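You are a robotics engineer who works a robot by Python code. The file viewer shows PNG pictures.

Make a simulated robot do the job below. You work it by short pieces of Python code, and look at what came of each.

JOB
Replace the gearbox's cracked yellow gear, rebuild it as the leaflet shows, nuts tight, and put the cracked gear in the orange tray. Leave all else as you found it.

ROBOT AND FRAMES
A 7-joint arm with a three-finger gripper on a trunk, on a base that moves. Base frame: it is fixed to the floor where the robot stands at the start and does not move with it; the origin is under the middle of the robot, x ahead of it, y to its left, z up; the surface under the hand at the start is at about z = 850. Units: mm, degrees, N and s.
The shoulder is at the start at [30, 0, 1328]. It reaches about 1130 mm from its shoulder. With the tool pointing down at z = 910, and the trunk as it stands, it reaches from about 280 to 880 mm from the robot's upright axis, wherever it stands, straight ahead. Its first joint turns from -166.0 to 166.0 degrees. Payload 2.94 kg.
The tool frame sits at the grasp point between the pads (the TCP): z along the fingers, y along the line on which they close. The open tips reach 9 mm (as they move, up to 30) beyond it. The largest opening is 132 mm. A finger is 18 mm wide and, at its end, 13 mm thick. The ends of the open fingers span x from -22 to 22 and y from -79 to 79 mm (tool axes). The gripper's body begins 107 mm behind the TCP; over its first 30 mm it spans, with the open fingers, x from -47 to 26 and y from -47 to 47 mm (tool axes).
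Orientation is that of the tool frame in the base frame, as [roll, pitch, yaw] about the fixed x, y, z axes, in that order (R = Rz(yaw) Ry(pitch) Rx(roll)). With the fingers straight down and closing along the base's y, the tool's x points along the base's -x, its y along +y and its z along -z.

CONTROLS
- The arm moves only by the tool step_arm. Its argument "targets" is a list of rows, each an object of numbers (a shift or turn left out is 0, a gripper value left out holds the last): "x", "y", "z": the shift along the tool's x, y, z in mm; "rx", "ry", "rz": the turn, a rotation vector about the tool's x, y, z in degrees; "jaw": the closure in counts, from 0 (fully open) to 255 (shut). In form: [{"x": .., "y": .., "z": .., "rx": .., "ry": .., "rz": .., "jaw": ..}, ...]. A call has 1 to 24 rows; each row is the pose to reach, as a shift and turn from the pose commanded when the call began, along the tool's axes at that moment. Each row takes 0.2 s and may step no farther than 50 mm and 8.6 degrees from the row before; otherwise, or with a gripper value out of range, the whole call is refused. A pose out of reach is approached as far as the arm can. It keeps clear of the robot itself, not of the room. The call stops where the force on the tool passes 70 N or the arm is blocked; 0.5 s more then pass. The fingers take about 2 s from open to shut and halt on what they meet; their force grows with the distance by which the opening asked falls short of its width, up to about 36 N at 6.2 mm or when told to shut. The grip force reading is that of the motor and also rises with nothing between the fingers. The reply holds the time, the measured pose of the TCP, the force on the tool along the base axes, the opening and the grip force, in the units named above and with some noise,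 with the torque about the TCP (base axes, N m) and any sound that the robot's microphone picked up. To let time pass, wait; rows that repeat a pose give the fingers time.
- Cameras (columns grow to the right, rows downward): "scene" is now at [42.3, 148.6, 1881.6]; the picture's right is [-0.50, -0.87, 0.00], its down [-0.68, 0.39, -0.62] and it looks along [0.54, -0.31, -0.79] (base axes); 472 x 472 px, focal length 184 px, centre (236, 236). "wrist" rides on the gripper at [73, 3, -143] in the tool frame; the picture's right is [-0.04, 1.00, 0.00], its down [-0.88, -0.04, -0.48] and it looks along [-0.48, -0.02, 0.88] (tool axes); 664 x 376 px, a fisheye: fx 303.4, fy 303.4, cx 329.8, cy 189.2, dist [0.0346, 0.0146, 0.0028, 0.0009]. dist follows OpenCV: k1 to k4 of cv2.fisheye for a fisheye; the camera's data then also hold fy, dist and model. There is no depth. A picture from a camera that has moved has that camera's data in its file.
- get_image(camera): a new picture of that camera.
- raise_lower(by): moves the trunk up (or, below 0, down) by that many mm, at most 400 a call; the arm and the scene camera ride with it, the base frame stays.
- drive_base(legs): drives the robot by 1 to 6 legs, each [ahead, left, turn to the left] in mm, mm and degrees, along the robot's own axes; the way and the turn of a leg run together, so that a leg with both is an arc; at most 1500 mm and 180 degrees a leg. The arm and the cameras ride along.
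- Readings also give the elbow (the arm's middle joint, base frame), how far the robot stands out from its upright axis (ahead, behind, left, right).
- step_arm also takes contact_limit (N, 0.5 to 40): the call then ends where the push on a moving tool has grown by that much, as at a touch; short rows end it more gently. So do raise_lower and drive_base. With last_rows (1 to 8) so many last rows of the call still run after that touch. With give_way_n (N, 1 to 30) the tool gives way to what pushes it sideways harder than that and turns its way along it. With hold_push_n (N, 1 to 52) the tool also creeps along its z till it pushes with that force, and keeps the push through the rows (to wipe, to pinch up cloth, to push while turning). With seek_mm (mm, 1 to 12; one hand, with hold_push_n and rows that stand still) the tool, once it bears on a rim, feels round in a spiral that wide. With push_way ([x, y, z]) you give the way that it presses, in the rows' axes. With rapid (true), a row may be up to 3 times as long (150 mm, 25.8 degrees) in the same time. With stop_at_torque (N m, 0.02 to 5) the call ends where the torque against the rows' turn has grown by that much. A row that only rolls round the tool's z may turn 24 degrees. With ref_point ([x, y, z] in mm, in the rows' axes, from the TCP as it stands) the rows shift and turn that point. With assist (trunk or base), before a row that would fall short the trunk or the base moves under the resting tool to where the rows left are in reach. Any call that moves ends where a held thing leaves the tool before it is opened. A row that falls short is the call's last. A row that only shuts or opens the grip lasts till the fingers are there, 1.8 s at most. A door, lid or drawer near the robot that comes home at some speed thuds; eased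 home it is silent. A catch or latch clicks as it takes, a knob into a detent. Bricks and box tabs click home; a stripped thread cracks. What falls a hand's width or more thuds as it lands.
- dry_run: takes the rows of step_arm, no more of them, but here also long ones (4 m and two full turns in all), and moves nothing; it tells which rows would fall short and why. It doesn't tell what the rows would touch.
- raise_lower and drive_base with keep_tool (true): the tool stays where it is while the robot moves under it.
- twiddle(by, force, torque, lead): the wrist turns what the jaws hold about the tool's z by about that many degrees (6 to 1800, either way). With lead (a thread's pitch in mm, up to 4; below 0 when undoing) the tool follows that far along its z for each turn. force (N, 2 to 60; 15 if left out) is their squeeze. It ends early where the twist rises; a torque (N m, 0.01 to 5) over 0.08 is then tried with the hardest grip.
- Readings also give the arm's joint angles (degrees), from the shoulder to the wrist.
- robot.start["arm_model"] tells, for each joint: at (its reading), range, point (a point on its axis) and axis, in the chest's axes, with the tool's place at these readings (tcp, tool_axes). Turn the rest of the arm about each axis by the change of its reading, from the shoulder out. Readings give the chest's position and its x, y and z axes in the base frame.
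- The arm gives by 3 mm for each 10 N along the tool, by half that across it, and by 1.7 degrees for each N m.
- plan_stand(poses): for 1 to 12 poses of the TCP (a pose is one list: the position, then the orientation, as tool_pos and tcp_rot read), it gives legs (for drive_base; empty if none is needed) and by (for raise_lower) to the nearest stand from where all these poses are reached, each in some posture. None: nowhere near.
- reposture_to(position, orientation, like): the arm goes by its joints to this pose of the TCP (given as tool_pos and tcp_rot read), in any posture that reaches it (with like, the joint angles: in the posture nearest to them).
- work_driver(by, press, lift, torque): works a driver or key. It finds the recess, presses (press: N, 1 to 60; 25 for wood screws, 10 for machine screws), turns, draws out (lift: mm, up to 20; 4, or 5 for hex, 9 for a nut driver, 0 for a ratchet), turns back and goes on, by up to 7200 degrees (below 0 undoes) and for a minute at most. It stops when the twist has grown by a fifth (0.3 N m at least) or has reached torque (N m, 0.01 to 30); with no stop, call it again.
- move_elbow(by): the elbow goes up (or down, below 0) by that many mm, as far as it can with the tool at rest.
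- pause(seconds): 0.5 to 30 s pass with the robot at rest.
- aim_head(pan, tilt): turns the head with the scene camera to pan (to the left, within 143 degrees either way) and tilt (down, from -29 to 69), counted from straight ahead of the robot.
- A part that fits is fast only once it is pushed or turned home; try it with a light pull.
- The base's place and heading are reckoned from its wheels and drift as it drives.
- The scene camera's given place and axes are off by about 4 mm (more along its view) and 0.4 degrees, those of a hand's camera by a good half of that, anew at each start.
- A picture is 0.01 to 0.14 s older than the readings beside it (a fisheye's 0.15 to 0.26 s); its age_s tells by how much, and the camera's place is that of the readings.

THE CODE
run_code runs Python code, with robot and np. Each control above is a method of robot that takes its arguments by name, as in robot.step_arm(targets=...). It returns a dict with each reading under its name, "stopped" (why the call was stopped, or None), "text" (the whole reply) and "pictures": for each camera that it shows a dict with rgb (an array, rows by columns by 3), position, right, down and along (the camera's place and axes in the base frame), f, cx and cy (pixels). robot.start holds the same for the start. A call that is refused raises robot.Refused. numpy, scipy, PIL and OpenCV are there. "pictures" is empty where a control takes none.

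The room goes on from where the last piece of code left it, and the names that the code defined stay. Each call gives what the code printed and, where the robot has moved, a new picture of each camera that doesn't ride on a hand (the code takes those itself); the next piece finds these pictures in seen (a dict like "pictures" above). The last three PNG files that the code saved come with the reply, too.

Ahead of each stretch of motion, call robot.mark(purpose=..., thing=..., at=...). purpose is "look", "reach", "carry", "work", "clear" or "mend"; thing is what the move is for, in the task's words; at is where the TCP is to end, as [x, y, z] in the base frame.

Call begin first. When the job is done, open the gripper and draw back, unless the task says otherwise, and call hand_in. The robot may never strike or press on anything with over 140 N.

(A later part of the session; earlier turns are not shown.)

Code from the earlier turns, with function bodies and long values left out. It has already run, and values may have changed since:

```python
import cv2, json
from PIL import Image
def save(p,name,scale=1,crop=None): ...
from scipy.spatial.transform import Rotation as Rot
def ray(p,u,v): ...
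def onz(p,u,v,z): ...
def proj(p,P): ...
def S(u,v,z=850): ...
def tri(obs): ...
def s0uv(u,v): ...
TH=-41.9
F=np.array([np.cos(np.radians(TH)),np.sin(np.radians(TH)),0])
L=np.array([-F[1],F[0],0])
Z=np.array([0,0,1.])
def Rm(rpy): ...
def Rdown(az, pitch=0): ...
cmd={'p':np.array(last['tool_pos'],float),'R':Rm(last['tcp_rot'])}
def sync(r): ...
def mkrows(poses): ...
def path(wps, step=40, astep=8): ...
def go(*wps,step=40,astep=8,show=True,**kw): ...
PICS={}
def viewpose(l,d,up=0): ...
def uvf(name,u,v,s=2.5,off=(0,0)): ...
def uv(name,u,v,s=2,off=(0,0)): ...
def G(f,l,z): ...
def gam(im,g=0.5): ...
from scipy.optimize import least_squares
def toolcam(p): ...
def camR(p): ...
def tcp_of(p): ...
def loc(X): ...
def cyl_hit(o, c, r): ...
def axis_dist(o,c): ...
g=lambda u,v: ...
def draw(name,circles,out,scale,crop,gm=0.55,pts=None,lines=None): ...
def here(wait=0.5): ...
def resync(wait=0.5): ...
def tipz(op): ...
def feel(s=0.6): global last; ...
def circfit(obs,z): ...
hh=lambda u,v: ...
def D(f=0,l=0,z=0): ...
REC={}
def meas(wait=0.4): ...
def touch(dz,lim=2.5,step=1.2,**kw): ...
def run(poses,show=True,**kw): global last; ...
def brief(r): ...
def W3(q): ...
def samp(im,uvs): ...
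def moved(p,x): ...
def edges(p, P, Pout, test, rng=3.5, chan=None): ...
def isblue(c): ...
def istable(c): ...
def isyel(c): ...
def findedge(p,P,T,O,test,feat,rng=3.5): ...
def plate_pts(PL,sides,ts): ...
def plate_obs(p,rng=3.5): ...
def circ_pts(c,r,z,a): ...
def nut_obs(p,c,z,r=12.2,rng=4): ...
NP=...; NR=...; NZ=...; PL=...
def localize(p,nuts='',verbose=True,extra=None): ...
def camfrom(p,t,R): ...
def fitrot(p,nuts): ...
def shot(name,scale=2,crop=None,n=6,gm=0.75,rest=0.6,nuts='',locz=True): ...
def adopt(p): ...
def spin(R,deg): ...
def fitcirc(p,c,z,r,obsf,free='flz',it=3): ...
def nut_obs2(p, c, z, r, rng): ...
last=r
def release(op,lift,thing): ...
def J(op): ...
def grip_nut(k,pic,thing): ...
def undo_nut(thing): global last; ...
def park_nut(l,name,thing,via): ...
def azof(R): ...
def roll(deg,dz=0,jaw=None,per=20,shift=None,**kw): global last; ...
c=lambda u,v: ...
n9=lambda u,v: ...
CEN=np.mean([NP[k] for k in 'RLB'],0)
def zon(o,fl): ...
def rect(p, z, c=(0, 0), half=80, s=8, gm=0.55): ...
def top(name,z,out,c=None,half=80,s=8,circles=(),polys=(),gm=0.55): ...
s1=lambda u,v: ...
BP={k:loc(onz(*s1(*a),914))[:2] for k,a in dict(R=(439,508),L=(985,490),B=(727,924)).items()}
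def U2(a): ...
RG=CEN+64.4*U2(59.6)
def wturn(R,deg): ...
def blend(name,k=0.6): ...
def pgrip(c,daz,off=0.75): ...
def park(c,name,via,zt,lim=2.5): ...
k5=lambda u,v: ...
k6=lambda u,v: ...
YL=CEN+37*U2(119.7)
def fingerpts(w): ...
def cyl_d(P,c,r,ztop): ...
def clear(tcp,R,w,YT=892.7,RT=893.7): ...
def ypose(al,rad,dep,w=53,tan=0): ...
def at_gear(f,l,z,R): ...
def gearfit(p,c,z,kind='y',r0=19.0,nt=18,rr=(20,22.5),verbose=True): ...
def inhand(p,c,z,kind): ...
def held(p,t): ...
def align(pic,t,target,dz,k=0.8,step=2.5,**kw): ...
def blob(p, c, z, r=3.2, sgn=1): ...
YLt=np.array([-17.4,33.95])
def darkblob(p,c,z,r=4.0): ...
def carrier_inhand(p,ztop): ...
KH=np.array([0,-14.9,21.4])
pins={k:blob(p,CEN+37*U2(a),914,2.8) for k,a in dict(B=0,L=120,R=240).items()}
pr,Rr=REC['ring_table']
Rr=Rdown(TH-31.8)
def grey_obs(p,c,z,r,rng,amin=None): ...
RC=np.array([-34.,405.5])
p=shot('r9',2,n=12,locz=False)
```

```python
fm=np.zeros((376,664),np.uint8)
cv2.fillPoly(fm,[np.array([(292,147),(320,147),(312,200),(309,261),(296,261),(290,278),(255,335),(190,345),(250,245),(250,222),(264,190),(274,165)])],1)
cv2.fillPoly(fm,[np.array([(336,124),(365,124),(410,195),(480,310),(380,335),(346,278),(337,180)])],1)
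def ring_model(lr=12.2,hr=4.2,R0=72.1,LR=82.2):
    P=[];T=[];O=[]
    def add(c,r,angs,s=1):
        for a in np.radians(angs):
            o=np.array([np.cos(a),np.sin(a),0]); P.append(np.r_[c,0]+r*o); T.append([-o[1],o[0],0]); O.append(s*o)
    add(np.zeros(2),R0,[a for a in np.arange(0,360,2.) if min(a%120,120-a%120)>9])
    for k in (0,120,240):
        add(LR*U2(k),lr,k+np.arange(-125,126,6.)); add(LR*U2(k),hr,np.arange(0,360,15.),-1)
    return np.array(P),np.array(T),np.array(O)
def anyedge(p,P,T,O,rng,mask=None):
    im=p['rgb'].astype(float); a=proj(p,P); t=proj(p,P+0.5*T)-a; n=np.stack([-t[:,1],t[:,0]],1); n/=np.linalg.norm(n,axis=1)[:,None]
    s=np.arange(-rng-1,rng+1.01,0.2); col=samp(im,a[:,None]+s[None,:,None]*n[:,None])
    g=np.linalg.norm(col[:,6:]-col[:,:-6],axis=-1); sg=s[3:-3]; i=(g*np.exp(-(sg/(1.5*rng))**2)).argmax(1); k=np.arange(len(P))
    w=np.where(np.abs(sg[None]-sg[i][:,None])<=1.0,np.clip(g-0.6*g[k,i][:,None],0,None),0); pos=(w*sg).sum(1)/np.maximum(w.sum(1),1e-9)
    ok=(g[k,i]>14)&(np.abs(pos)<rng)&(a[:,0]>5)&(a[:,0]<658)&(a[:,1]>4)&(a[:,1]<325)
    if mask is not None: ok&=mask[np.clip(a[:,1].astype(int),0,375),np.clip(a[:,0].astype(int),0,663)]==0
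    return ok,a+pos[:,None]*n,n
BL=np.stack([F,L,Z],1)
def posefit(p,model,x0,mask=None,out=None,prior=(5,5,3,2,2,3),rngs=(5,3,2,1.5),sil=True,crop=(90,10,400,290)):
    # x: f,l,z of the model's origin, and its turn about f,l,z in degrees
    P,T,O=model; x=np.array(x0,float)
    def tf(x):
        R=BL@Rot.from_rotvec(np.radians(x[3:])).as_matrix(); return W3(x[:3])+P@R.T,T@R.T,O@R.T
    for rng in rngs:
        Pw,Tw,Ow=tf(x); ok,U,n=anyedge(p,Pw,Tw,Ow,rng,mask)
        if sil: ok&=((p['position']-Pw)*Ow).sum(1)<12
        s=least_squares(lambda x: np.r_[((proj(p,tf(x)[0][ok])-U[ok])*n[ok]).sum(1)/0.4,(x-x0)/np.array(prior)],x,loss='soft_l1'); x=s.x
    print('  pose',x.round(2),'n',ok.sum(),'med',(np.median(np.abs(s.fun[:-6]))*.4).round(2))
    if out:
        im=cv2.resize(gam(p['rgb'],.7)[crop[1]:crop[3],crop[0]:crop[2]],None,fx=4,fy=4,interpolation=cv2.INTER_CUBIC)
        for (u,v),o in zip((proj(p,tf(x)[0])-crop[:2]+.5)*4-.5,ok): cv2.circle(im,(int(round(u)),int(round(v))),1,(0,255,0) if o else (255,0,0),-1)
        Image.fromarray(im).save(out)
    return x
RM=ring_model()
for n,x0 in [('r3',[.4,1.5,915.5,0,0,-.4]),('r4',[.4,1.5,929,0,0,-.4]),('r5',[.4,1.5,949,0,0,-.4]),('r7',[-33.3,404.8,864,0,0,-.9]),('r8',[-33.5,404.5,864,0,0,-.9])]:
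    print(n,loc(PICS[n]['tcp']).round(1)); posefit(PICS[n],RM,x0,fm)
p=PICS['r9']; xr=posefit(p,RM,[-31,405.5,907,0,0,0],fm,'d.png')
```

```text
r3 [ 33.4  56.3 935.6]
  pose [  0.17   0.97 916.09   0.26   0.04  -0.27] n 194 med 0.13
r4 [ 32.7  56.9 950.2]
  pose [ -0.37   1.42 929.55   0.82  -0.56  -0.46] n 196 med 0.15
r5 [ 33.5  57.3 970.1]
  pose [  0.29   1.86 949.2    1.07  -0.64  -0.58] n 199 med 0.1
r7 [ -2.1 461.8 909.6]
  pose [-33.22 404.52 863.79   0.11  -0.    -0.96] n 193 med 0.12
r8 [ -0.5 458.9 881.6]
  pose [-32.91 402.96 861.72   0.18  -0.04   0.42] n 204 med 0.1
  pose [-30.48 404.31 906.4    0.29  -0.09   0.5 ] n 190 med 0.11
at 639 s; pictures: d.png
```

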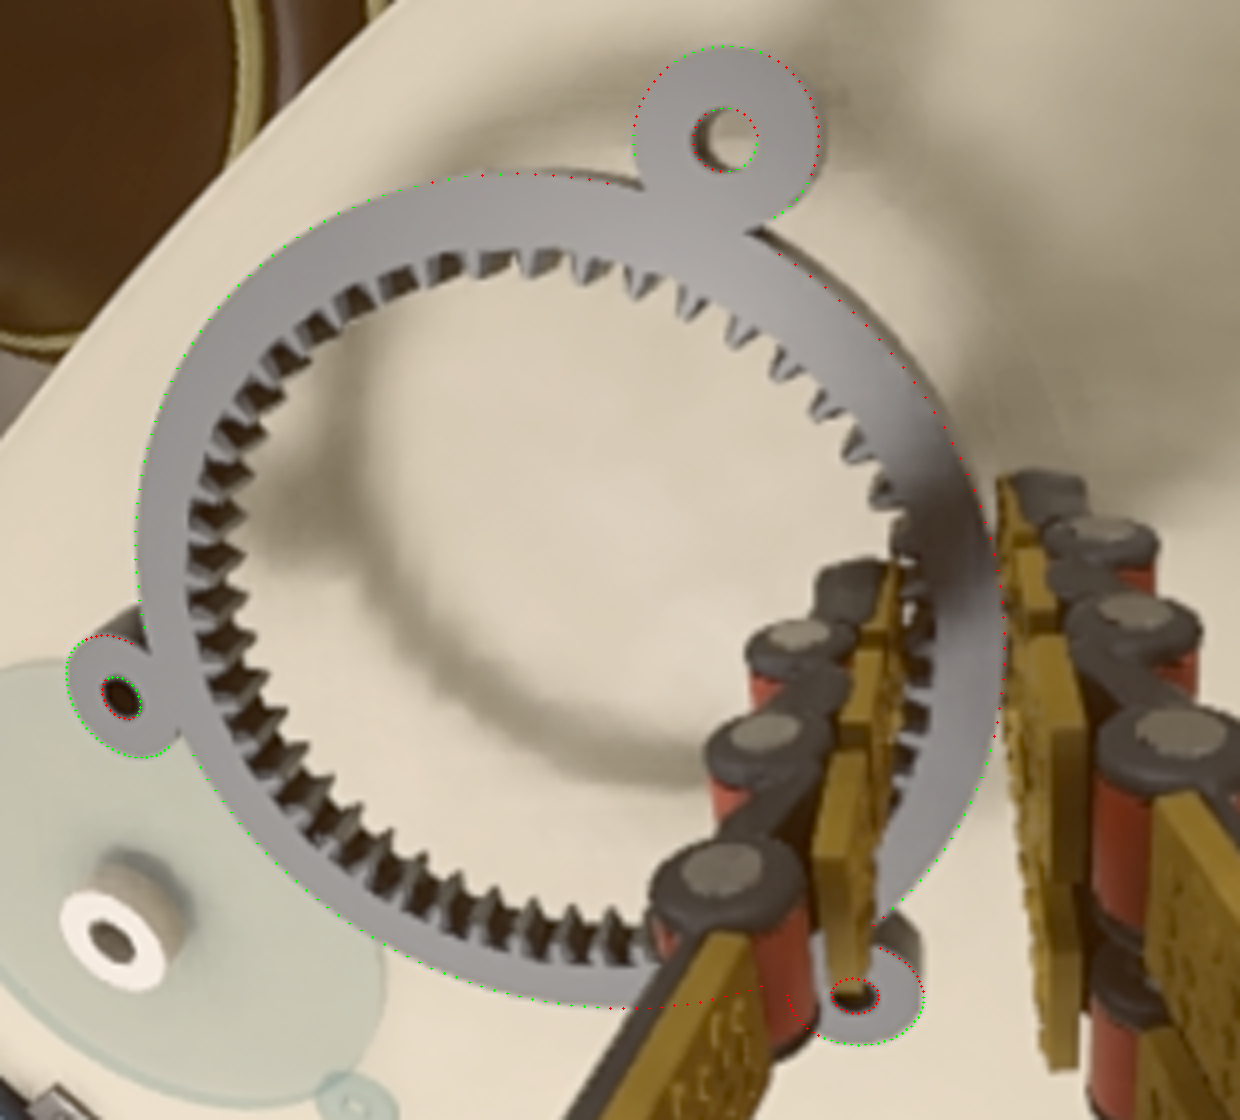

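```python
def objpose(x): return W3(x[:3]),BL@Rot.from_rotvec(np.radians(x[3:])).as_matrix()
def inhand_of(p,x):
    po,Ro=objpose(x); return p['R'].T@(po-p['tcp']),p['R'].T@Ro
def tool_for(ih,x):
    po,Ro=objpose(np.array(x,float)); R=Ro@ih[1].T; return po-R@ih[0],R
def pred(p,ih):
    po=p['tcp']+p['R']@ih[0]; Ro=p['R']@ih[1]; return np.r_[loc(po),Rot.from_matrix(BL.T@Ro).as_rotvec(degrees=True)]
ih=inhand_of(p,xr); RT=np.array([0.3,1.4,916,0.15,0,-0.45])
t,R=tool_for(ih,RT); print(loc(t),Rot.from_matrix(R).as_euler('xyz',degrees=True))
cmd['R']=PICS['r9']['R'].copy(); blend('r9',0.5)
go((G(5,400,965),None),(G(25,170,995),R),(t+58*Z+12*L,None),(t+52*Z,None,None,7),(t+36*Z,None,None,4),step=35)
p=shot('r10',0,n=10); x=posefit(p,RM,pred(p,ih),fm,'d.png')
```

```text
[ 33.50524478  56.86206963 936.00649938] [179.96959915   0.29670346 105.54904326]
t 643.6 pos [31.7, 58.3, 971.3] cmd [33.5, 56.9, 972.0] rot [-179.8, 0.1, 105.5] F [-0.8, 0.3, -2.2] T [0.11, -0.02, -0.02] open 14.9 gf 35.8 q [34.2, 25.2, 39.3, 87.5, -0.3, 27.8, 40.9]
force f,l,z [-0.11 -0.02 -1.98] torque [ 0.11 -0.09 -0.01] open 14.9 gf 35.6 pos [ 31.8  58.1 971.3]
  loc: corr [-0.39 -0.64  0.05  0.    0.02  0.03] n [ 6 31  0 26] med 0.06 TCP [ 31.42  57.47 971.34] cmd [ 33.51  56.86 972.01]
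  pose [ -2.3    2.05 951.14   0.72   0.22  -0.8 ] n 200 med 0.16
at 644 s; pictures: scene, d.png
```

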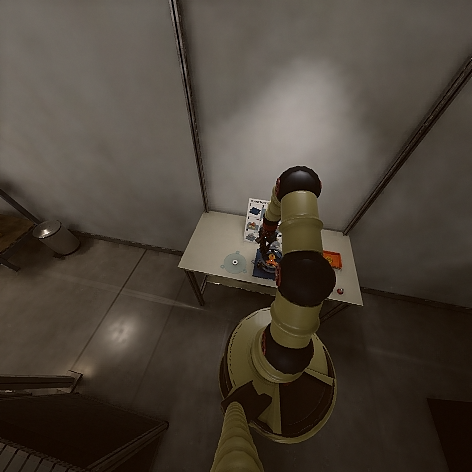

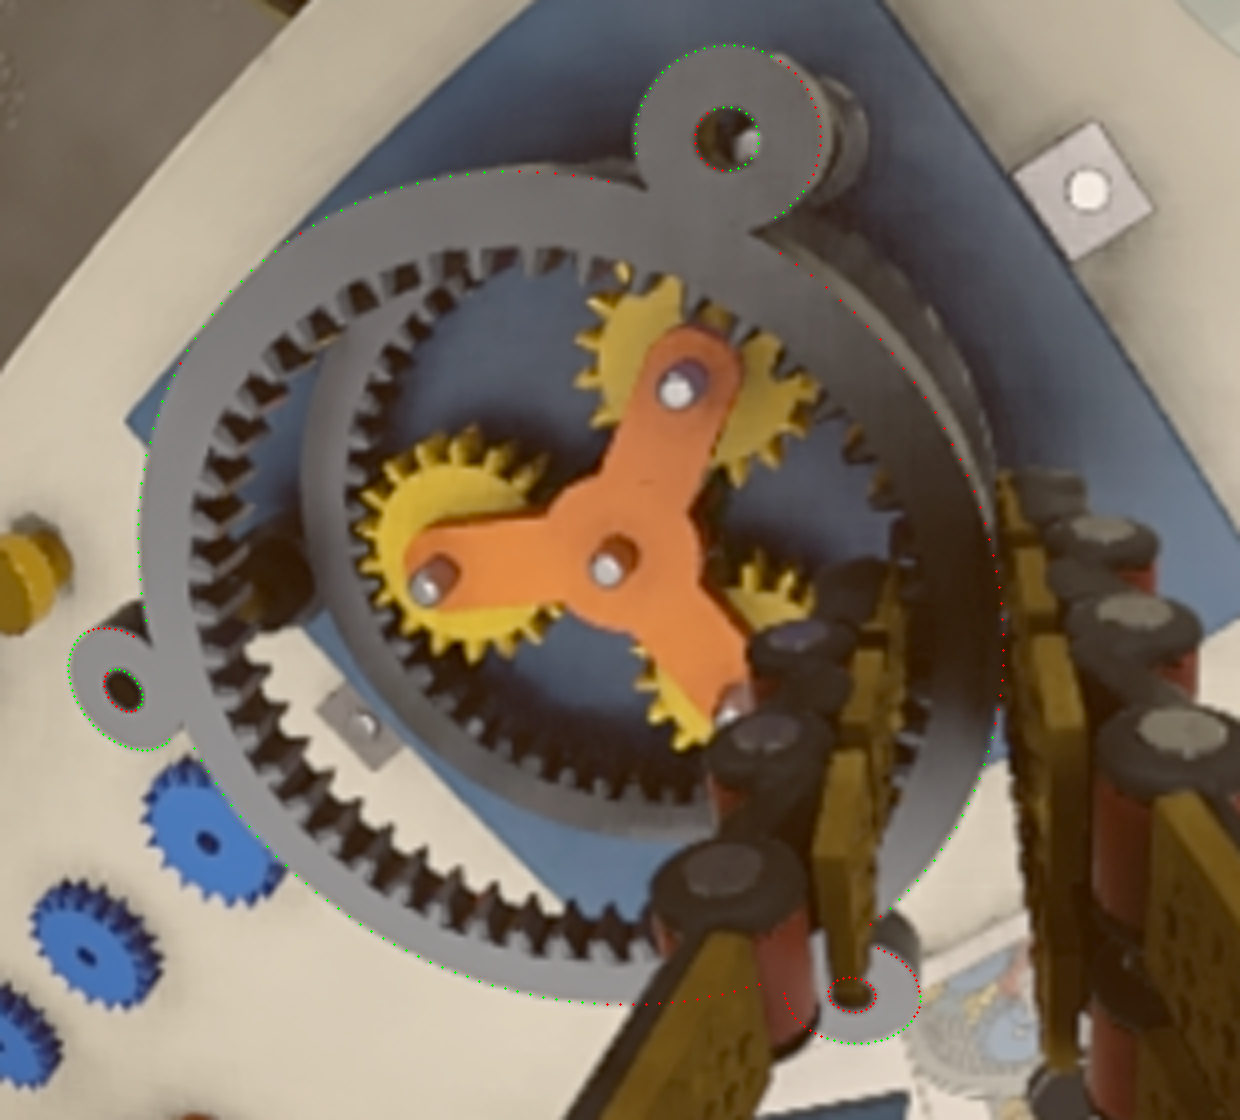

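```python
def localize(p,nuts='',verbose=True,extra=None):
    x=np.zeros(6)
    ts=np.tile(np.linspace(-94,94,63),4); sides=np.repeat(np.arange(4),63); P0,T,O=plate_pts(PL,sides,ts)
    out=((p['position']-P0)*O).sum(1); P0=P0-np.where(out>0,12.,0)[:,None]*Z
    for it in range(3):
        q=moved(p,x); ok,U,nn=findedge(q,P0,T,O,lambda i,o:isblue(i)&istable(o),lambda c:-c[...,0],5 if it==0 else 3)
        ok&=(out<12)&~((sides>=2)&(np.abs(ts)<15)); P=P0[ok]; U=U[ok]; nn=nn[ok]; w=np.full(len(P),0.5); sd=sides[ok]
        for k in nuts:
            a,U2_,n2=nut_obs(q,NP[k],NZ,NR,6 if it==0 else 3)
            if len(a)>8: P=np.r_[P,circ_pts(NP[k],NR,NZ,a)[0]]; U=np.r_[U,U2_]; nn=np.r_[nn,n2]; w=np.r_[w,np.ones(len(a))]
        f=lambda x: np.r_[((proj(moved(p,x),P)-U)*nn).sum(1)/w,x/np.array([1.5,1.5,1.5,.1,.1,.1])]
        s=least_squares(f,x,loss='soft_l1'); x=s.x
    q=moved(p,x); q['tcp'],q['R']=tcp_of(q)
    if verbose: print('  loc: corr',x.round(2),'n',np.bincount(sd,minlength=4),'med',np.median(np.abs(s.fun[:-6]*w)).round(2),'TCP',loc(q['tcp']).round(2),'cmd',loc(cmd['p']).round(2))
    return q
p=PICS['r10']=localize(camfrom(PICS['r10'],*PICS['r10']['read']))
print('axle',blob(p,CEN,912,2.8),'r5 axle',blob(PICS['r5'],CEN,912,2.8),'r3',blob(PICS['r3'],CEN,912,2.8))
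x=posefit(p,RM,pred(p,ih),fm); ih=inhand_of(p,x)
def servo(p,ih,X,dz,k=0.8,kr=0.9,step=2,**kw):
    # move so that the held thing comes over pose X, sinking by dz
    t,R=tool_for(ih,X); e=(t-p['tcp'])*[1,1,0]; rv=Rot.from_matrix(R@p['R'].T).as_rotvec()
    print('  servo',np.round([e@F,e@L],2),np.degrees(BL.T@rv).round(2))
    R1=Rot.from_rotvec(kr*rv).as_matrix()@cmd['R']; p1=cmd['p']+k*e
    return go((p1+min(dz*0.4,0)*Z if dz>-6 else p1-2.4*Z,R1),(p1+dz*Z,None),step=step,**kw)
servo(p,ih,RT,-4.5)
p=shot('r11',0,n=10); x=posefit(p,RM,pred(p,ih),fm,'d.png'); ih=inhand_of(p,x)
```

```text
loc: corr [-0.33 -1.14 -0.12  0.05 -0.    0.  ] n [ 6 31 23 26] med 0.06 TCP [ 31.43  57.07 971.12] cmd [ 33.51  56.86 972.01]
axle [-0.17  1.64] r5 axle [-0.37  1.54] r3 [0.23 1.44]
  pose [ -2.33   1.68 950.87   0.77   0.23  -0.83] n 200 med 0.16
  servo [2.18 0.16] [-0.62 -0.23  0.38]
t 645.3 pos [33.7, 58.0, 966.6] cmd [35.3, 57.0, 967.5] rot [-179.4, 0.6, 105.6] F [-0.1, 0.1, -2.1] T [0.11, -0.09, -0.02] open 14.9 gf 36.0 q [34.0, 25.7, 39.5, 87.1, -1.6, 27.3, 42.2]
force f,l,z [ 0.4   0.18 -2.41] torque [ 0.11 -0.13  0.  ] open 14.9 gf 36.3 pos [ 33.6  57.7 966.5]
  loc: corr [-0.54 -1.17  0.07  0.08 -0.02 -0.02] n [ 7 46 22 27] med 0.05 TCP [ 32.93  56.66 966.47] cmd [ 35.25  56.99 967.51]
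  pose [ -0.74   1.06 946.64   0.15  -0.06  -0.84] n 201 med 0.13
at 646 s; pictures: scene, d.png
```

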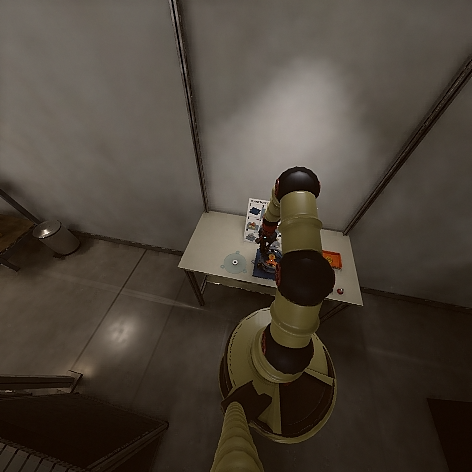

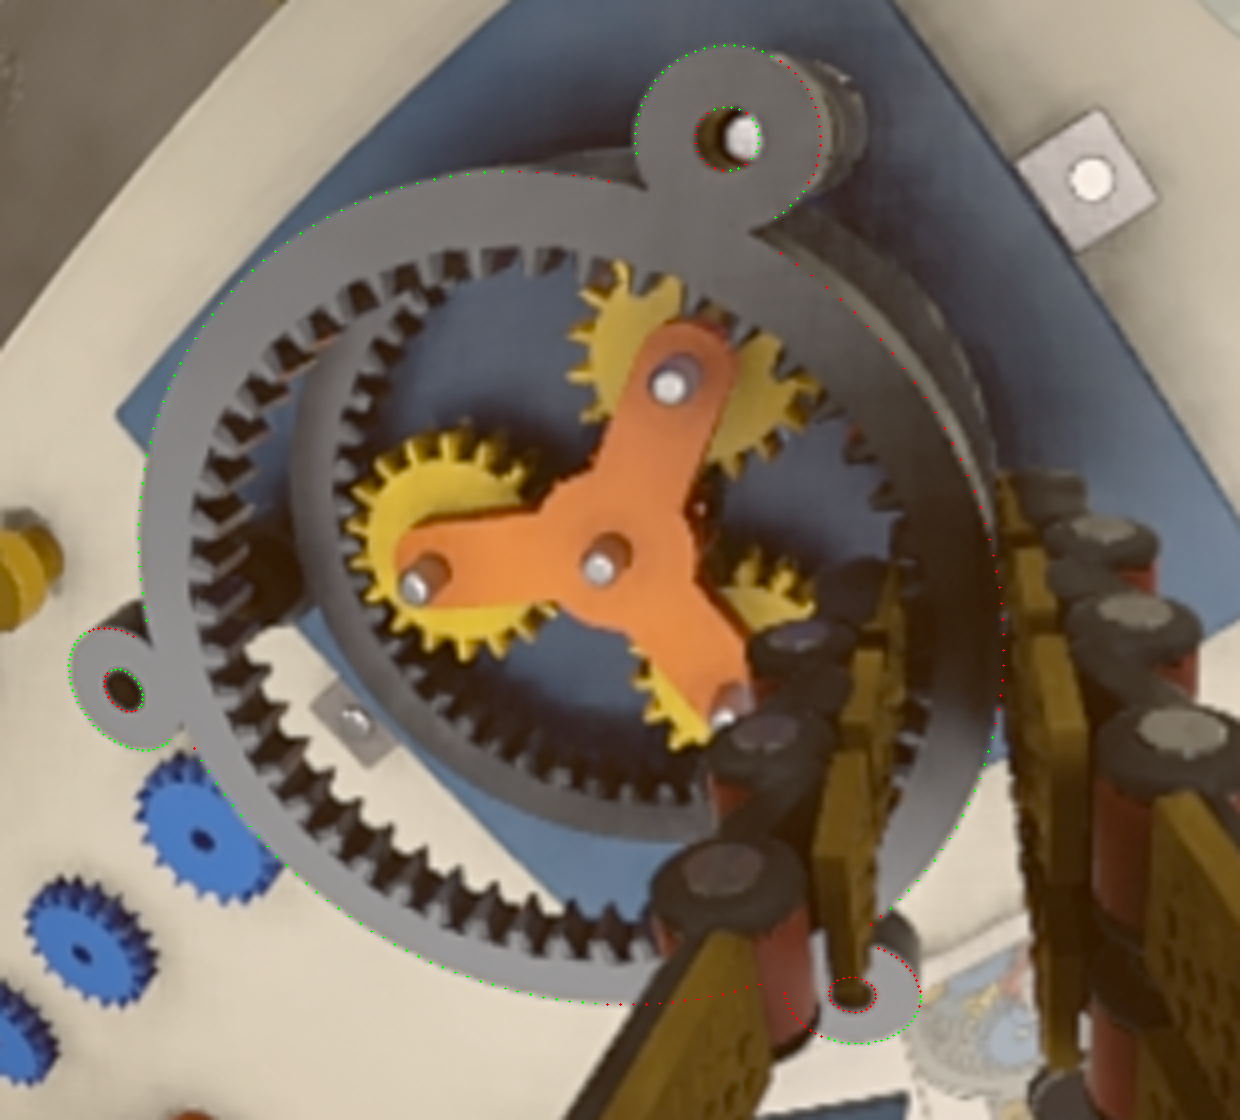

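```python
RT=np.array([0.05,1.4,916,0.15,0,-0.4])
servo(p,ih,RT,-1.0,k=0.9,kr=1.0,show=False)
r=go((D(z=-9),None),step=1.0,contact_limit=4)
p=shot('r12',0,n=10); x=posefit(p,RM,pred(p,ih),fm,'d.png')
```

```text
servo [0.38 0.6 ] [-0.    0.06  0.44]
t 648.4 pos [34.1, 57.4, 962.8] cmd [35.6, 57.5, 962.8] rot [-179.6, 0.5, 105.9] F [0.8, 1.0, -1.7] T [0.06, -0.05, 0.0] open 14.9 gf 36.0 q [34.2, 26.0, 39.6, 87.0, -1.3, 26.9, 41.4]
  >> stopped in row 6: the force on the tool changed by as much as was asked; the commanded pose now lies on the row's line, as far along as the tool got
force f,l,z [ 0.87  1.52 -1.41] torque [ 0.03 -0.04  0.03] open 14.9 gf 35.6 pos [ 33.9  57.4 962.7]
  loc: corr [-1.16 -1.57  0.1   0.07  0.01  0.06] n [ 8 45 22 25] med 0.06 TCP [ 32.67  56.05 962.71] cmd [ 35.6   57.53 962.8 ]
  pose [ -0.54   0.28 942.86   0.26   0.05  -0.39] n 202 med 0.13
at 649 s; pictures: scene, d.png
```

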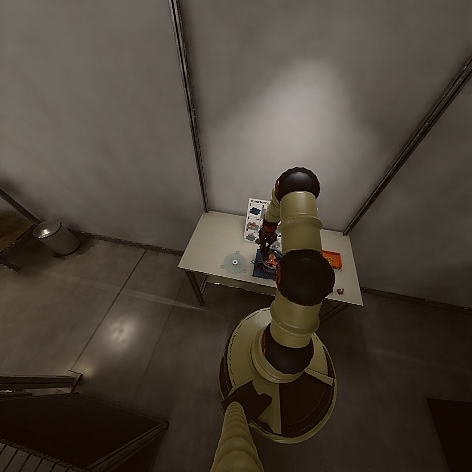

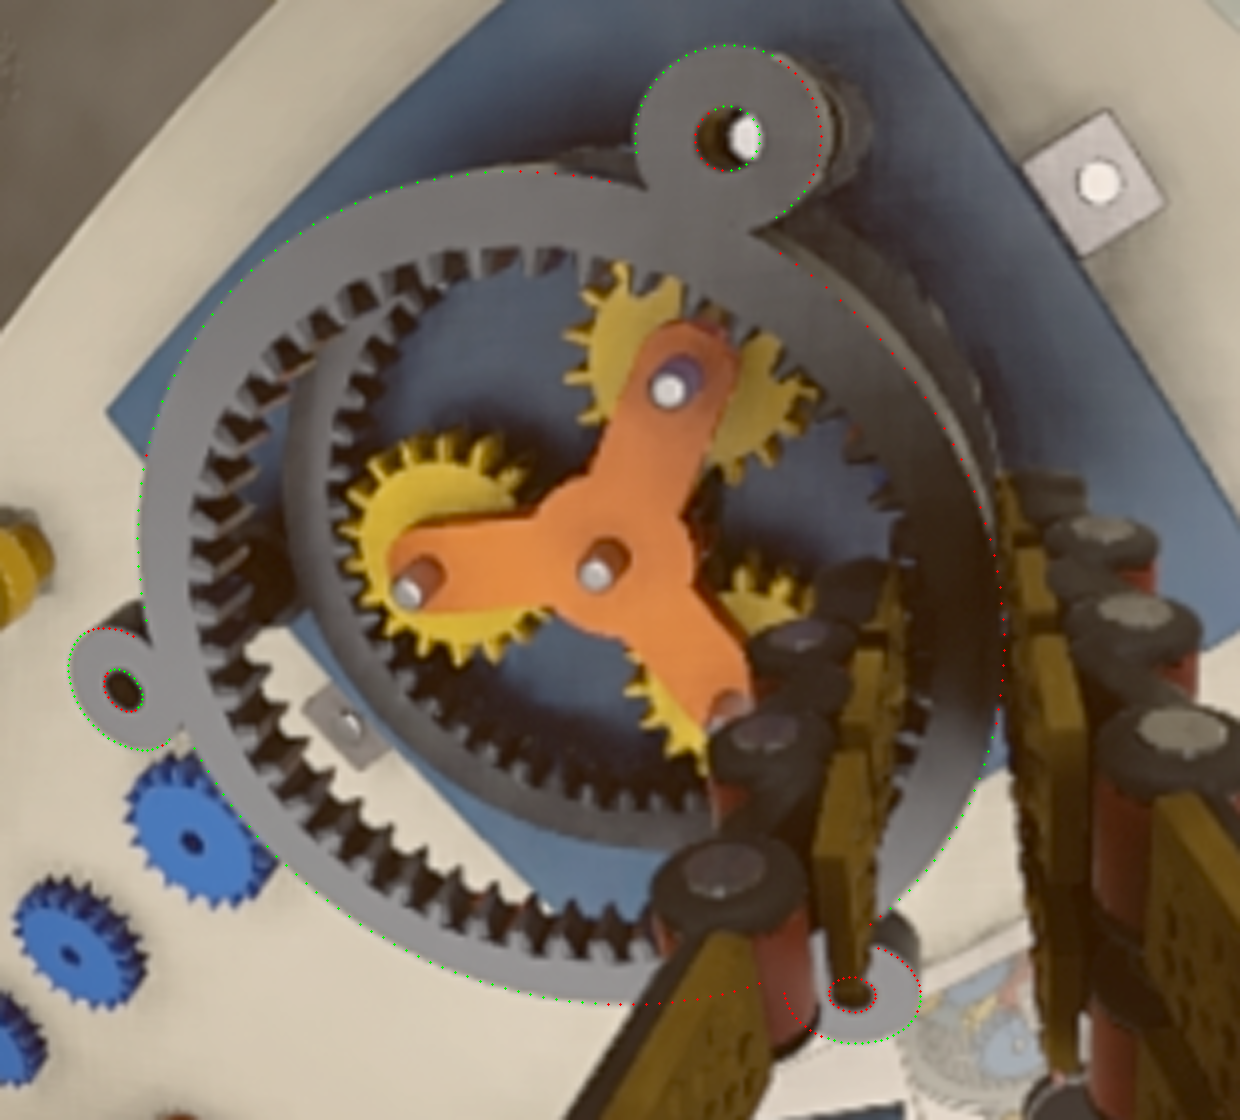

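```python
go((D(0.6,1.2,0.2),None),show=False)
r=go((D(z=-7),None),step=1.0,contact_limit=4.5)
p=shot('r13',0,n=10); x=posefit(p,RM,pred(p,ih),fm)
```

```text
t 651.1 pos [33.5, 58.7, 956.1] cmd [36.2, 58.7, 956.0] rot [-179.7, 0.6, 106.1] F [1.1, -1.3, -1.4] T [0.03, -0.14, 0.01] open 14.9 gf 35.5 q [34.0, 26.7, 39.8, 86.6, -1.3, 26.4, 41.5]
force f,l,z [ 0.87 -0.39 -2.1 ] torque [ 0.11 -0.11  0.05] open 14.9 gf 35.8 pos [ 33.4  58.6 956. ]
  loc: corr [-0.48 -1.43  0.47  0.03 -0.01 -0.05] n [ 9 45 22 24] med 0.05 TCP [ 32.86  57.18 956.43] cmd [ 36.2   58.73 956.  ]
  pose [ -0.45   1.47 936.18   0.58  -0.36  -0.49] n 197 med 0.13
at 652 s; pictures: scene
```

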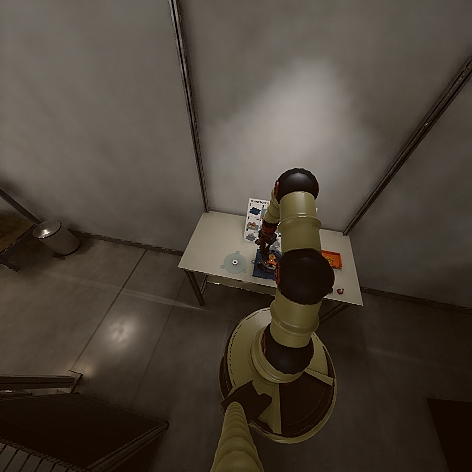

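```python
r=go((D(0.3,0,-15),None,None,2.5),(D(0.3,0,-24),None,None,1.2),contact_limit=7)
p=shot('r14',0,n=10); x=posefit(p,RM,pred(p,ih),fm)
```

```text
t 653.3 pos [34.2, 58.0, 951.4] cmd [36.3, 58.7, 951.4] rot [-179.5, 0.5, 106.2] F [-0.5, -0.5, -2.6] T [0.15, -0.08, -0.06] open 14.9 gf 35.7 q [34.0, 27.3, 39.9, 86.2, -1.3, 26.2, 41.4]
  >> stopped in row 5: the force on the tool changed by as much as was asked; the commanded pose now lies on the row's line, as far along as the tool got
force f,l,z [ 1.09 -1.27 -2.24] torque [ 0.14 -0.1   0.  ] open 14.9 gf 35.7 pos [ 33.8  58.1 951.9]
  loc: corr [-0.86 -0.91 -0.4   0.06 -0.07 -0.09] n [ 9 45 20 20] med 0.08 TCP [ 32.91  57.37 951.44] cmd [ 36.29  58.73 951.44]
  pose [ -0.41   1.54 931.37   0.39  -0.29  -0.5 ] n 197 med 0.12
at 654 s; pictures: scene
```

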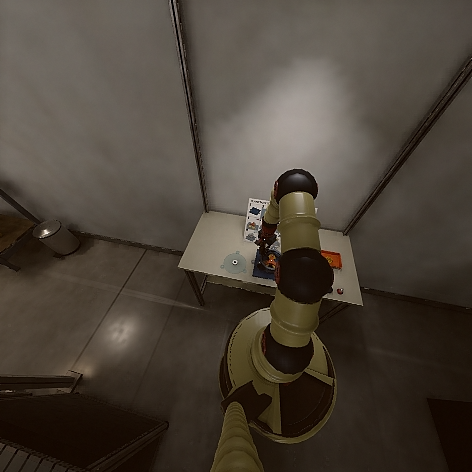

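```python
go((D(0.6,-0.5,0.3),None),show=False)
r=go((D(0,0,-4),None,None,1.0),(D(0,0,-19),None,None,1.5),contact_limit=7)
p=shot('r15',0,n=10); x=posefit(p,RM,pred(p,ih),fm)
```

```text
t 655.9 pos [34.0, 57.0, 952.5] cmd [36.9, 58.2, 952.5] rot [-179.6, 0.4, 106.2] F [0.6, 0.3, -0.3] T [0.12, -0.06, -0.05] open 14.9 gf 36.4 q [34.1, 27.3, 39.9, 86.1, -1.4, 26.3, 41.3]
  >> stopped in row 5: the force on the tool changed by as much as was asked; the commanded pose now lies on the row's line, as far along as the tool got
force f,l,z [ 0.26  0.83 -0.9 ] torque [ 0.09 -0.05  0.  ] open 14.9 gf 36.1 pos [ 33.   58.4 951.1]
  loc: corr [ 0.51 -2.07  0.96 -0.03 -0.   -0.04] n [ 9 45 19 21] med 0.04 TCP [ 33.58  56.23 952.1 ] cmd [ 36.89  58.23 952.5 ]
  pose [  0.27   0.34 931.99   0.81  -0.23  -0.57] n 194 med 0.13
at 657 s; pictures: scene
```

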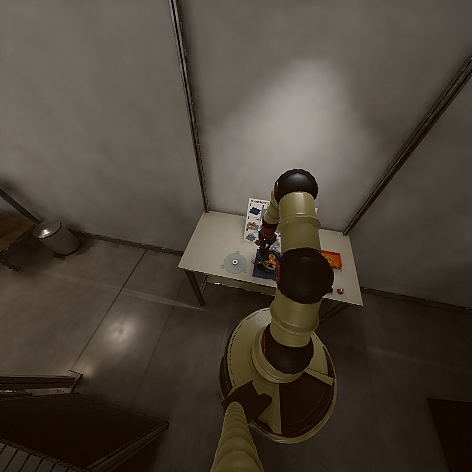

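```python
r=go((D(-0.15,0.3,-0.3),None),(D(-0.3,0.6,-0.6),None),(D(-0.4,0.8,-1.0),None),(D(-0.4,0.8,-1.5),None),(D(-0.4,0.8,-4),None),step=0.7,contact_limit=7)
p=shot('r16',0,n=10); x=posefit(p,RM,pred(p,ih),fm,'d.png')
```

```text
t 658.4 pos [33.5, 59.2, 948.6] cmd [36.5, 59.0, 948.5] rot [-179.4, 0.7, 106.1] F [1.1, -5.1, -1.5] T [-0.11, -0.09, 0.12] open 14.9 gf 35.3 q [33.8, 27.6, 40.1, 86.1, -2.0, 25.9, 42.1]
force f,l,z [ 0.94 -2.99 -1.38] torque [ 0.01 -0.1   0.05] open 14.9 gf 35.7 pos [ 33.5  59.2 948.5]
  loc: corr [-0.39 -1.86  0.09  0.    0.02  0.1 ] n [11 45 19 17] med 0.05 TCP [ 33.17  57.45 948.58] cmd [ 36.49  59.03 948.5 ]
  pose [ -0.06   1.66 928.67   0.39  -0.19  -0.51] n 200 med 0.14
at 659 s; pictures: scene, d.png
```

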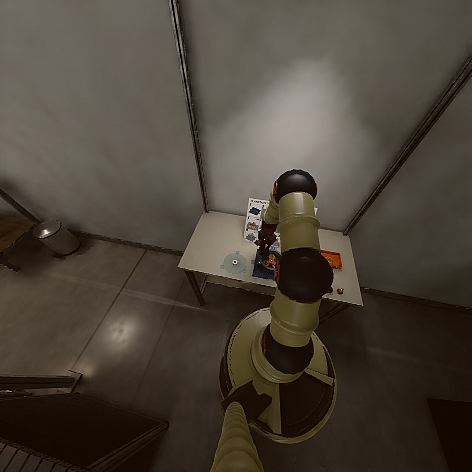

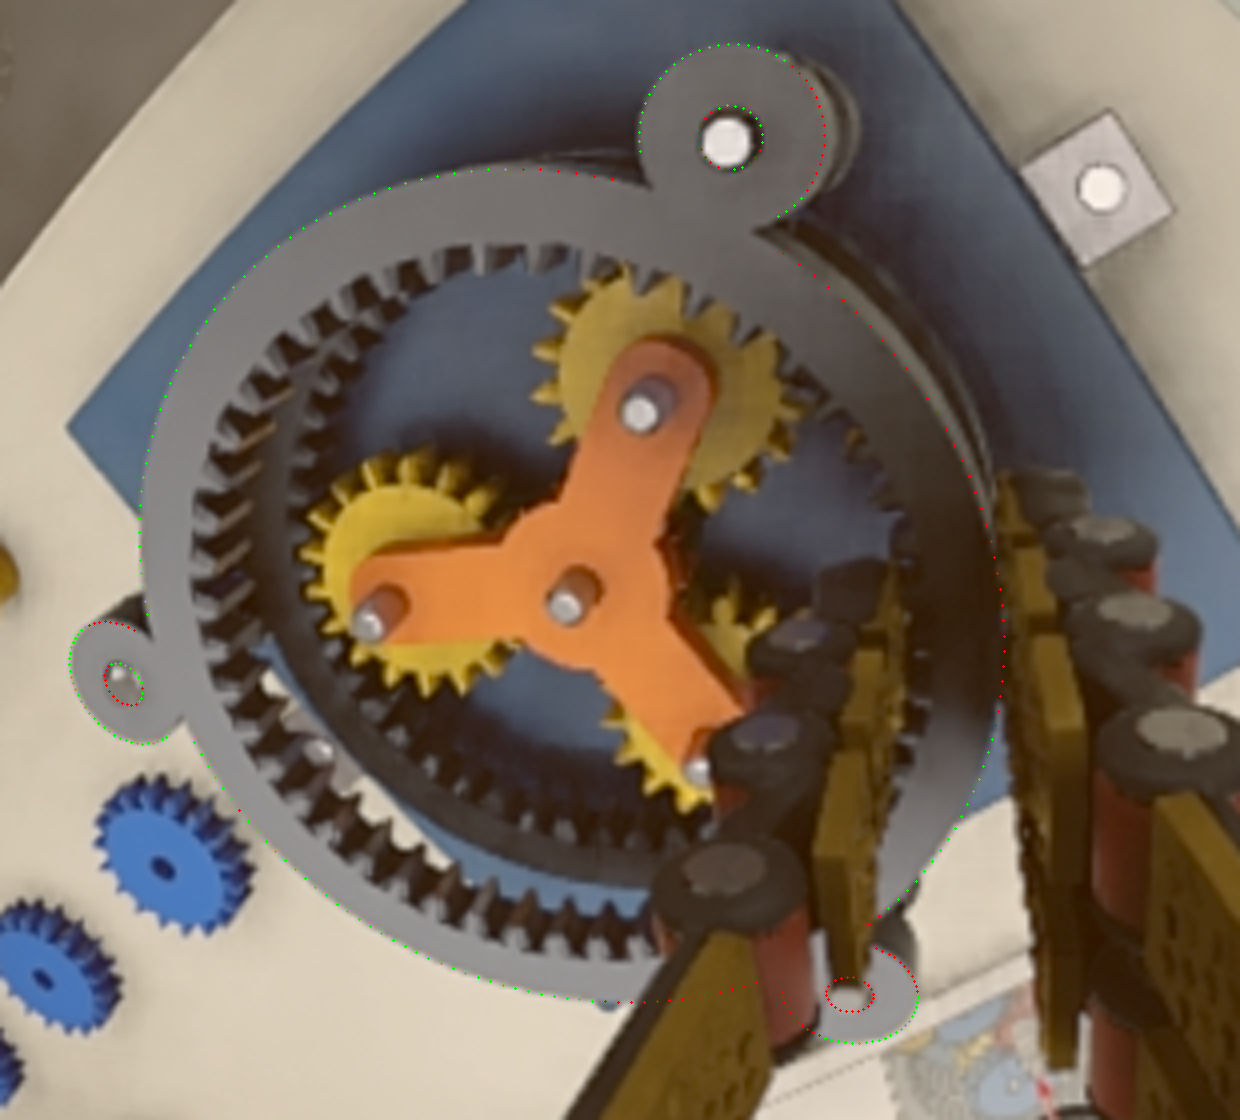

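```python
r=go((D(0.1,-0.5,-1.5),None),(D(0.1,-0.5,-16),None),step=1.5,contact_limit=8)
p=shot('r17',0,n=10); x=posefit(p,RM,pred(p,ih),fm)
```

```text
t 662.2 pos [33.7, 58.6, 935.9] cmd [36.6, 58.5, 935.9] rot [-179.1, 0.5, 106.2] F [-2.1, -0.5, -0.9] T [0.01, -0.07, 0.07] open 14.9 gf 36.1 q [33.8, 29.3, 40.2, 84.9, -2.2, 25.5, 42.2]
  >> stopped in row 12: the force on the tool changed by as much as was asked; the commanded pose now lies on the row's line, as far along as the tool got
force f,l,z [-1.72 -0.3  -0.57] torque [-0.06 -0.11 -0.01] open 14.9 gf 35.9 pos [ 33.8  58.4 935.9]
  loc: corr [-0.18 -1.09 -0.17  0.05  0.    0.08] n [13 44 19 16] med 0.06 TCP [ 33.62  57.52 935.66] cmd [ 36.59  58.53 935.9 ]
  pose [  0.33   1.7  916.27   0.3    0.    -0.56] n 188 med 0.12
at 663 s; pictures: scene
```

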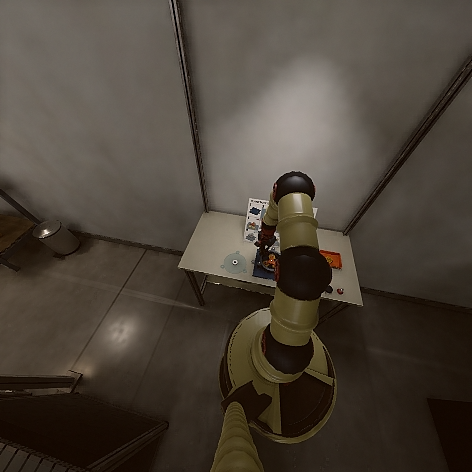

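```python
cmd['p']=PICS['r17']['tcp']+0.5*F; cmd['R']=PICS['r17']['R'].copy()
release(24,32,'upper ring gear')
p=shot('r18',0,n=8); posefit(p,RM,RT,fm)
PIN={k:blob(p,CEN+37*U2(a-0.8),914,2.8) for k,a in dict(L=120,R=240).items()}; print(PIN)
def over_table(c,daz,thing,via):
    g=pgrip(c,daz)
    robot.mark(purpose='reach',thing=thing,at=G(*g,886).round().tolist())
    go(*via,(G(g[0],g[1]+10,940),Rdown(TH+daz),J(58)),(G(*g,926),None,None,8),(G(*g,908),None,None,6),step=40,astep=8.4)
over_table((-4,-180),10,'blue gear',[(G(20,-60,980),Rdown(TH-8),J(58)),(G(0,-150,965),Rdown(TH+6))])
p=shot('u1',2,n=8,locz=False); c_,ph=gearfit(p,(-4,-180),862,'b')
```

```text
force f,l,z [-0.02  0.06 -0.31] torque [-0.01  0.01  0.01] open 23.9 gf 0.0 pos [ 32.9  58.4 966.3]
  loc: corr [-0.5  -0.5   1.08  0.08 -0.02  0.04] n [12 46 21 21] med 0.06 TCP [ 32.35  58.15 967.28] cmd [ 34.12  57.52 967.66]
  pose [  0.13   1.82 916.11   0.16   0.03  -0.61] n 185 med 0.14
{'L': array([-17.52,  34.34]), 'R': array([-19.02, -29.44])}
t 667.8 pos [-5.2, -180.8, 905.4] cmd [-3.9, -180.7, 908.0] rot [179.8, 0.4, 147.8] F [0.4, 0.5, -0.3] T [-0.0, -0.01, 0.02] open 58.2 gf 0.0 q [60.1, 30.1, 42.7, 85.9, 1.0, 20.9, -28.4]
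force f,l,z [ 0.24 -0.37  0.03] torque [0.01 0.02 0.  ] open 58.2 gf 0.0 pos [  -5.1 -180.7  905.8]
  gear centre [  -4.2 -179.6] phase 0.1 amp 18.5
at 668 s; pictures: scene, u1.png
```

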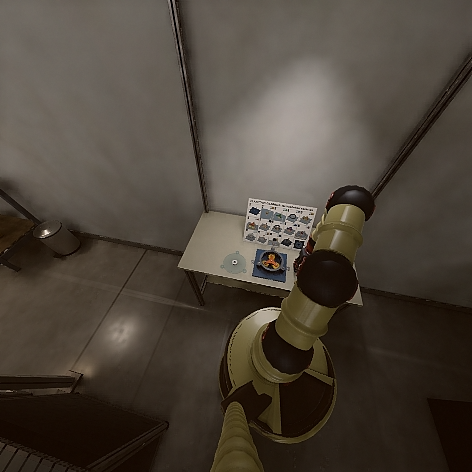

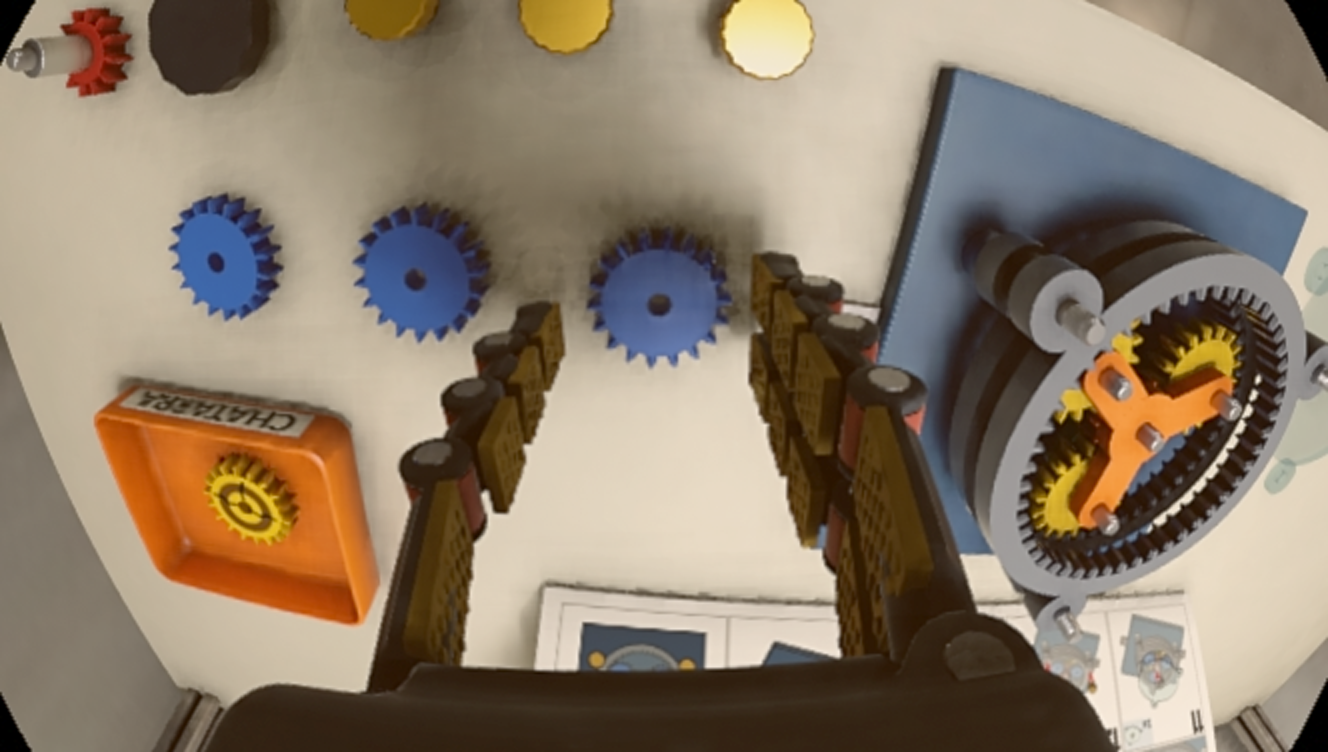

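```python
def gear_model(r0=19.0):
    P=[];T=[];O=[]
    for a in np.radians([k*20+10+d for k in range(18) for d in (-2,0,2)]):
        o=np.array([np.cos(a),np.sin(a),0]); P.append(r0*o); T.append([-o[1],o[0],0]); O.append(o)
    return np.array(P),np.array(T),np.array(O)
GM=gear_model()
def gear_xyz(p,c,z,kind):
    c,ph=gearfit(p,c,z,kind,verbose=False); P,T,O=GM; Rz=BL@Rot.from_euler('z',ph,degrees=True).as_matrix(); x=np.r_[c,z]
    for rng in (2,1.5,1.2):
        ok,U,n=anyedge(p,W3(x)+P@Rz.T,T@Rz.T,O@Rz.T,rng)
        s=least_squares(lambda x:((proj(p,W3(x)+P[ok]@Rz.T)-U[ok])*n[ok]).sum(1),x,loss='soft_l1',f_scale=0.2); x=s.x
    return x.round(2),round(ph,1),int(ok.sum()),np.median(np.abs(s.fun)).round(2)
print('known 914.5:',gear_xyz(PICS['b2'],BP['B'],914.5,'b'),gear_xyz(PICS['b5'],BP['L'],914.5,'b'),gear_xyz(PICS['b8'],BP['R'],914.5,'b'))
print('known 892.7:',gear_xyz(PICS['z7'],YLt,892.7,'y'),gear_xyz(PICS['y2'],YL,892.7,'y'))
print('table:',gear_xyz(PICS['u1'],c_,862,'b'),gear_xyz(PICS['b10'],(-4,-179),862,'b'),gear_xyz(PICS['z3'],(108,261),862,'y'))
def pick_gear(pic,c,ph,daz,name):
    adopt(PICS[pic]); cmd['R']=PICS[pic]['R'].copy(); d=daz+ph; g=pgrip(c,d)
    go((G(*g,896),Rdown(TH+d)),(G(*g,885.6),None),step=4,astep=3,show=False)
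    go((None,None,255))
    p=shot(name,0,locz=False,n=10); r=gear_xyz(p,c,862,'b'); print(r,'tcp',loc(p['tcp']).round(2)); return p,r
p,r=pick_gear('u1',c_,ph,10,'u2')
```

```text
known 914.5: (array([ 35.53,   1.46, 917.34]), np.float64(-1.6), 41, np.float64(0.09)) (array([-18.89,  34.38, 917.32]), np.float64(-0.6), 51, np.float64(0.15)) (array([-19.05, -31.39, 918.14]), np.float64(0.3), 51, np.float64(0.11))
known 892.7: (array([-17.73,  34.87, 895.98]), np.float64(1.7), 54, np.float64(0.08)) (array([-17.39,  32.33, 896.7 ]), np.float64(-0.2), 54, np.float64(0.08))
table: (array([  -4.83, -179.79,  863.58]), np.float64(0.1), 53, np.float64(0.13)) (array([  -3.81, -179.59,  863.52]), np.float64(-0.2), 49, np.float64(0.1)) (array([107.89, 261.92, 863.62]), np.float64(-8.4), 53, np.float64(0.1))
t 671.4 pos [-3.3, -179.4, 885.4] cmd [-4.1, -180.3, 885.6] rot [179.6, -0.1, 148.4] F [-1.0, 0.6, 3.1] T [0.02, -0.01, 0.01] open 47.7 gf 34.5 q [59.9, 32.9, 42.8, 83.9, 0.7, 20.4, -28.5]
  >> mean force: [0.09, 0.16, 0.56]
force f,l,z [-0.07  0.19  2.31] torque [ 0.01 -0.06  0.02] open 47.7 gf 35.2 pos [  -3.3 -179.4  885.3]
(array([  -5.52, -179.2 ,  863.92]), np.float64(-0.1), 46, np.float64(0.13)) tcp [  -3.34 -179.4   885.3 ]
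at 672 s; pictures: scene
```

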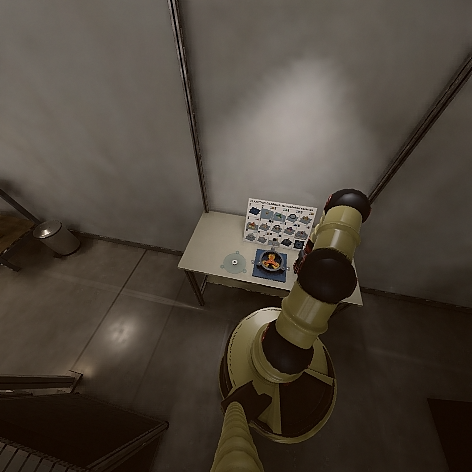

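```python
GM=gear_model(19.32)
print(gear_xyz(PICS['b2'],BP['B'],914.5,'b'),gear_xyz(PICS['b8'],BP['R'],914.5,'b'),gear_xyz(PICS['z7'],YLt,892.7,'y'))
def gear_inhand(p,c,z):
    x,ph,_,_=gear_xyz(p,c,z,'b'); t=p['R'].T@(W3(x)-p['tcp']); yaw=(ph-(azof(p['R'])-TH+90)+10)%20-10
    print('  in hand',t.round(2),'tooth vs +y',round(yaw,1)); return t,yaw
IH,IY=gear_inhand(p,c_,861.5)
PIN={'R':np.array([-18.9,-30.2]),'L':np.array([-17.7,33.8]),'B':np.array([37.2,0.7])}
def carry_gear(k,daz,via):
    Rg=Rdown(TH+daz-IY+0.3); tg=G(*PIN[k],914.5)-Rg@IH
    robot.mark(purpose='carry',thing='blue gear',at=(tg+7*Z).round().tolist())
    cmd['R']=Rm(last['tcp_rot'])
    go((D(z=20),None,None,10),*via,(tg+45*Z-10*L,Rg),(tg+38*Z,None,None,7),(tg+22*Z,None,None,5),step=40)
carry_gear('R',10,[(G(-8,-150,975),None)])
p=shot('u3',4,(170,20,490,300),gm=0.7,n=10); h=held(p,IH); print('held',h.round(2),'target',PIN['R']); gear_inhand(p,h[:2],h[2])
print({k:blob(p,PIN[k],914,2.8) for k in 'LB'},blob(p,CEN,912,2.8))
```

```text
(array([ 36.7 ,   1.21, 914.65]), np.float64(-1.6), 41, np.float64(0.09)) (array([-17.97, -30.82, 915.1 ]), np.float64(0.3), 51, np.float64(0.12)) (array([-16.96,  33.92, 892.79]), np.float64(1.7), 54, np.float64(0.08))
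  in hand [ 0.88  0.4  24.14] tooth vs +y -0.5
t 674.9 pos [-16.3, -29.6, 960.6] cmd [-18.0, -30.4, 960.6] rot [180.0, 0.1, 148.7] F [0.9, -0.8, 0.1] T [-0.0, -0.03, 0.02] open 47.7 gf 34.5 q [43.6, 20.5, 43.1, 94.1, 0.2, 21.8, -12.1]
force f,l,z [-0.22 -0.08 -0.34] torque [-0.06  0.02  0.02] open 47.7 gf 35.3 pos [-16.7 -29.6 960.8]
  loc: corr [-0.81 -0.15 -0.38 -0.01  0.03  0.06] n [ 7 33 17 34] med 0.12 TCP [-17.55 -29.75 960.4 ] cmd [-17.96 -30.43 960.64]
held [-18.45 -29.52 936.25] target [-18.9 -30.2]
  in hand [ 0.97  0.42 23.81] tooth vs +y 0.5
{'L': array([-18. ,  31.6]), 'B': array([36.9,  0.3])} [ 1.63 -1.86]
at 676 s; pictures: scene, u3.png
```

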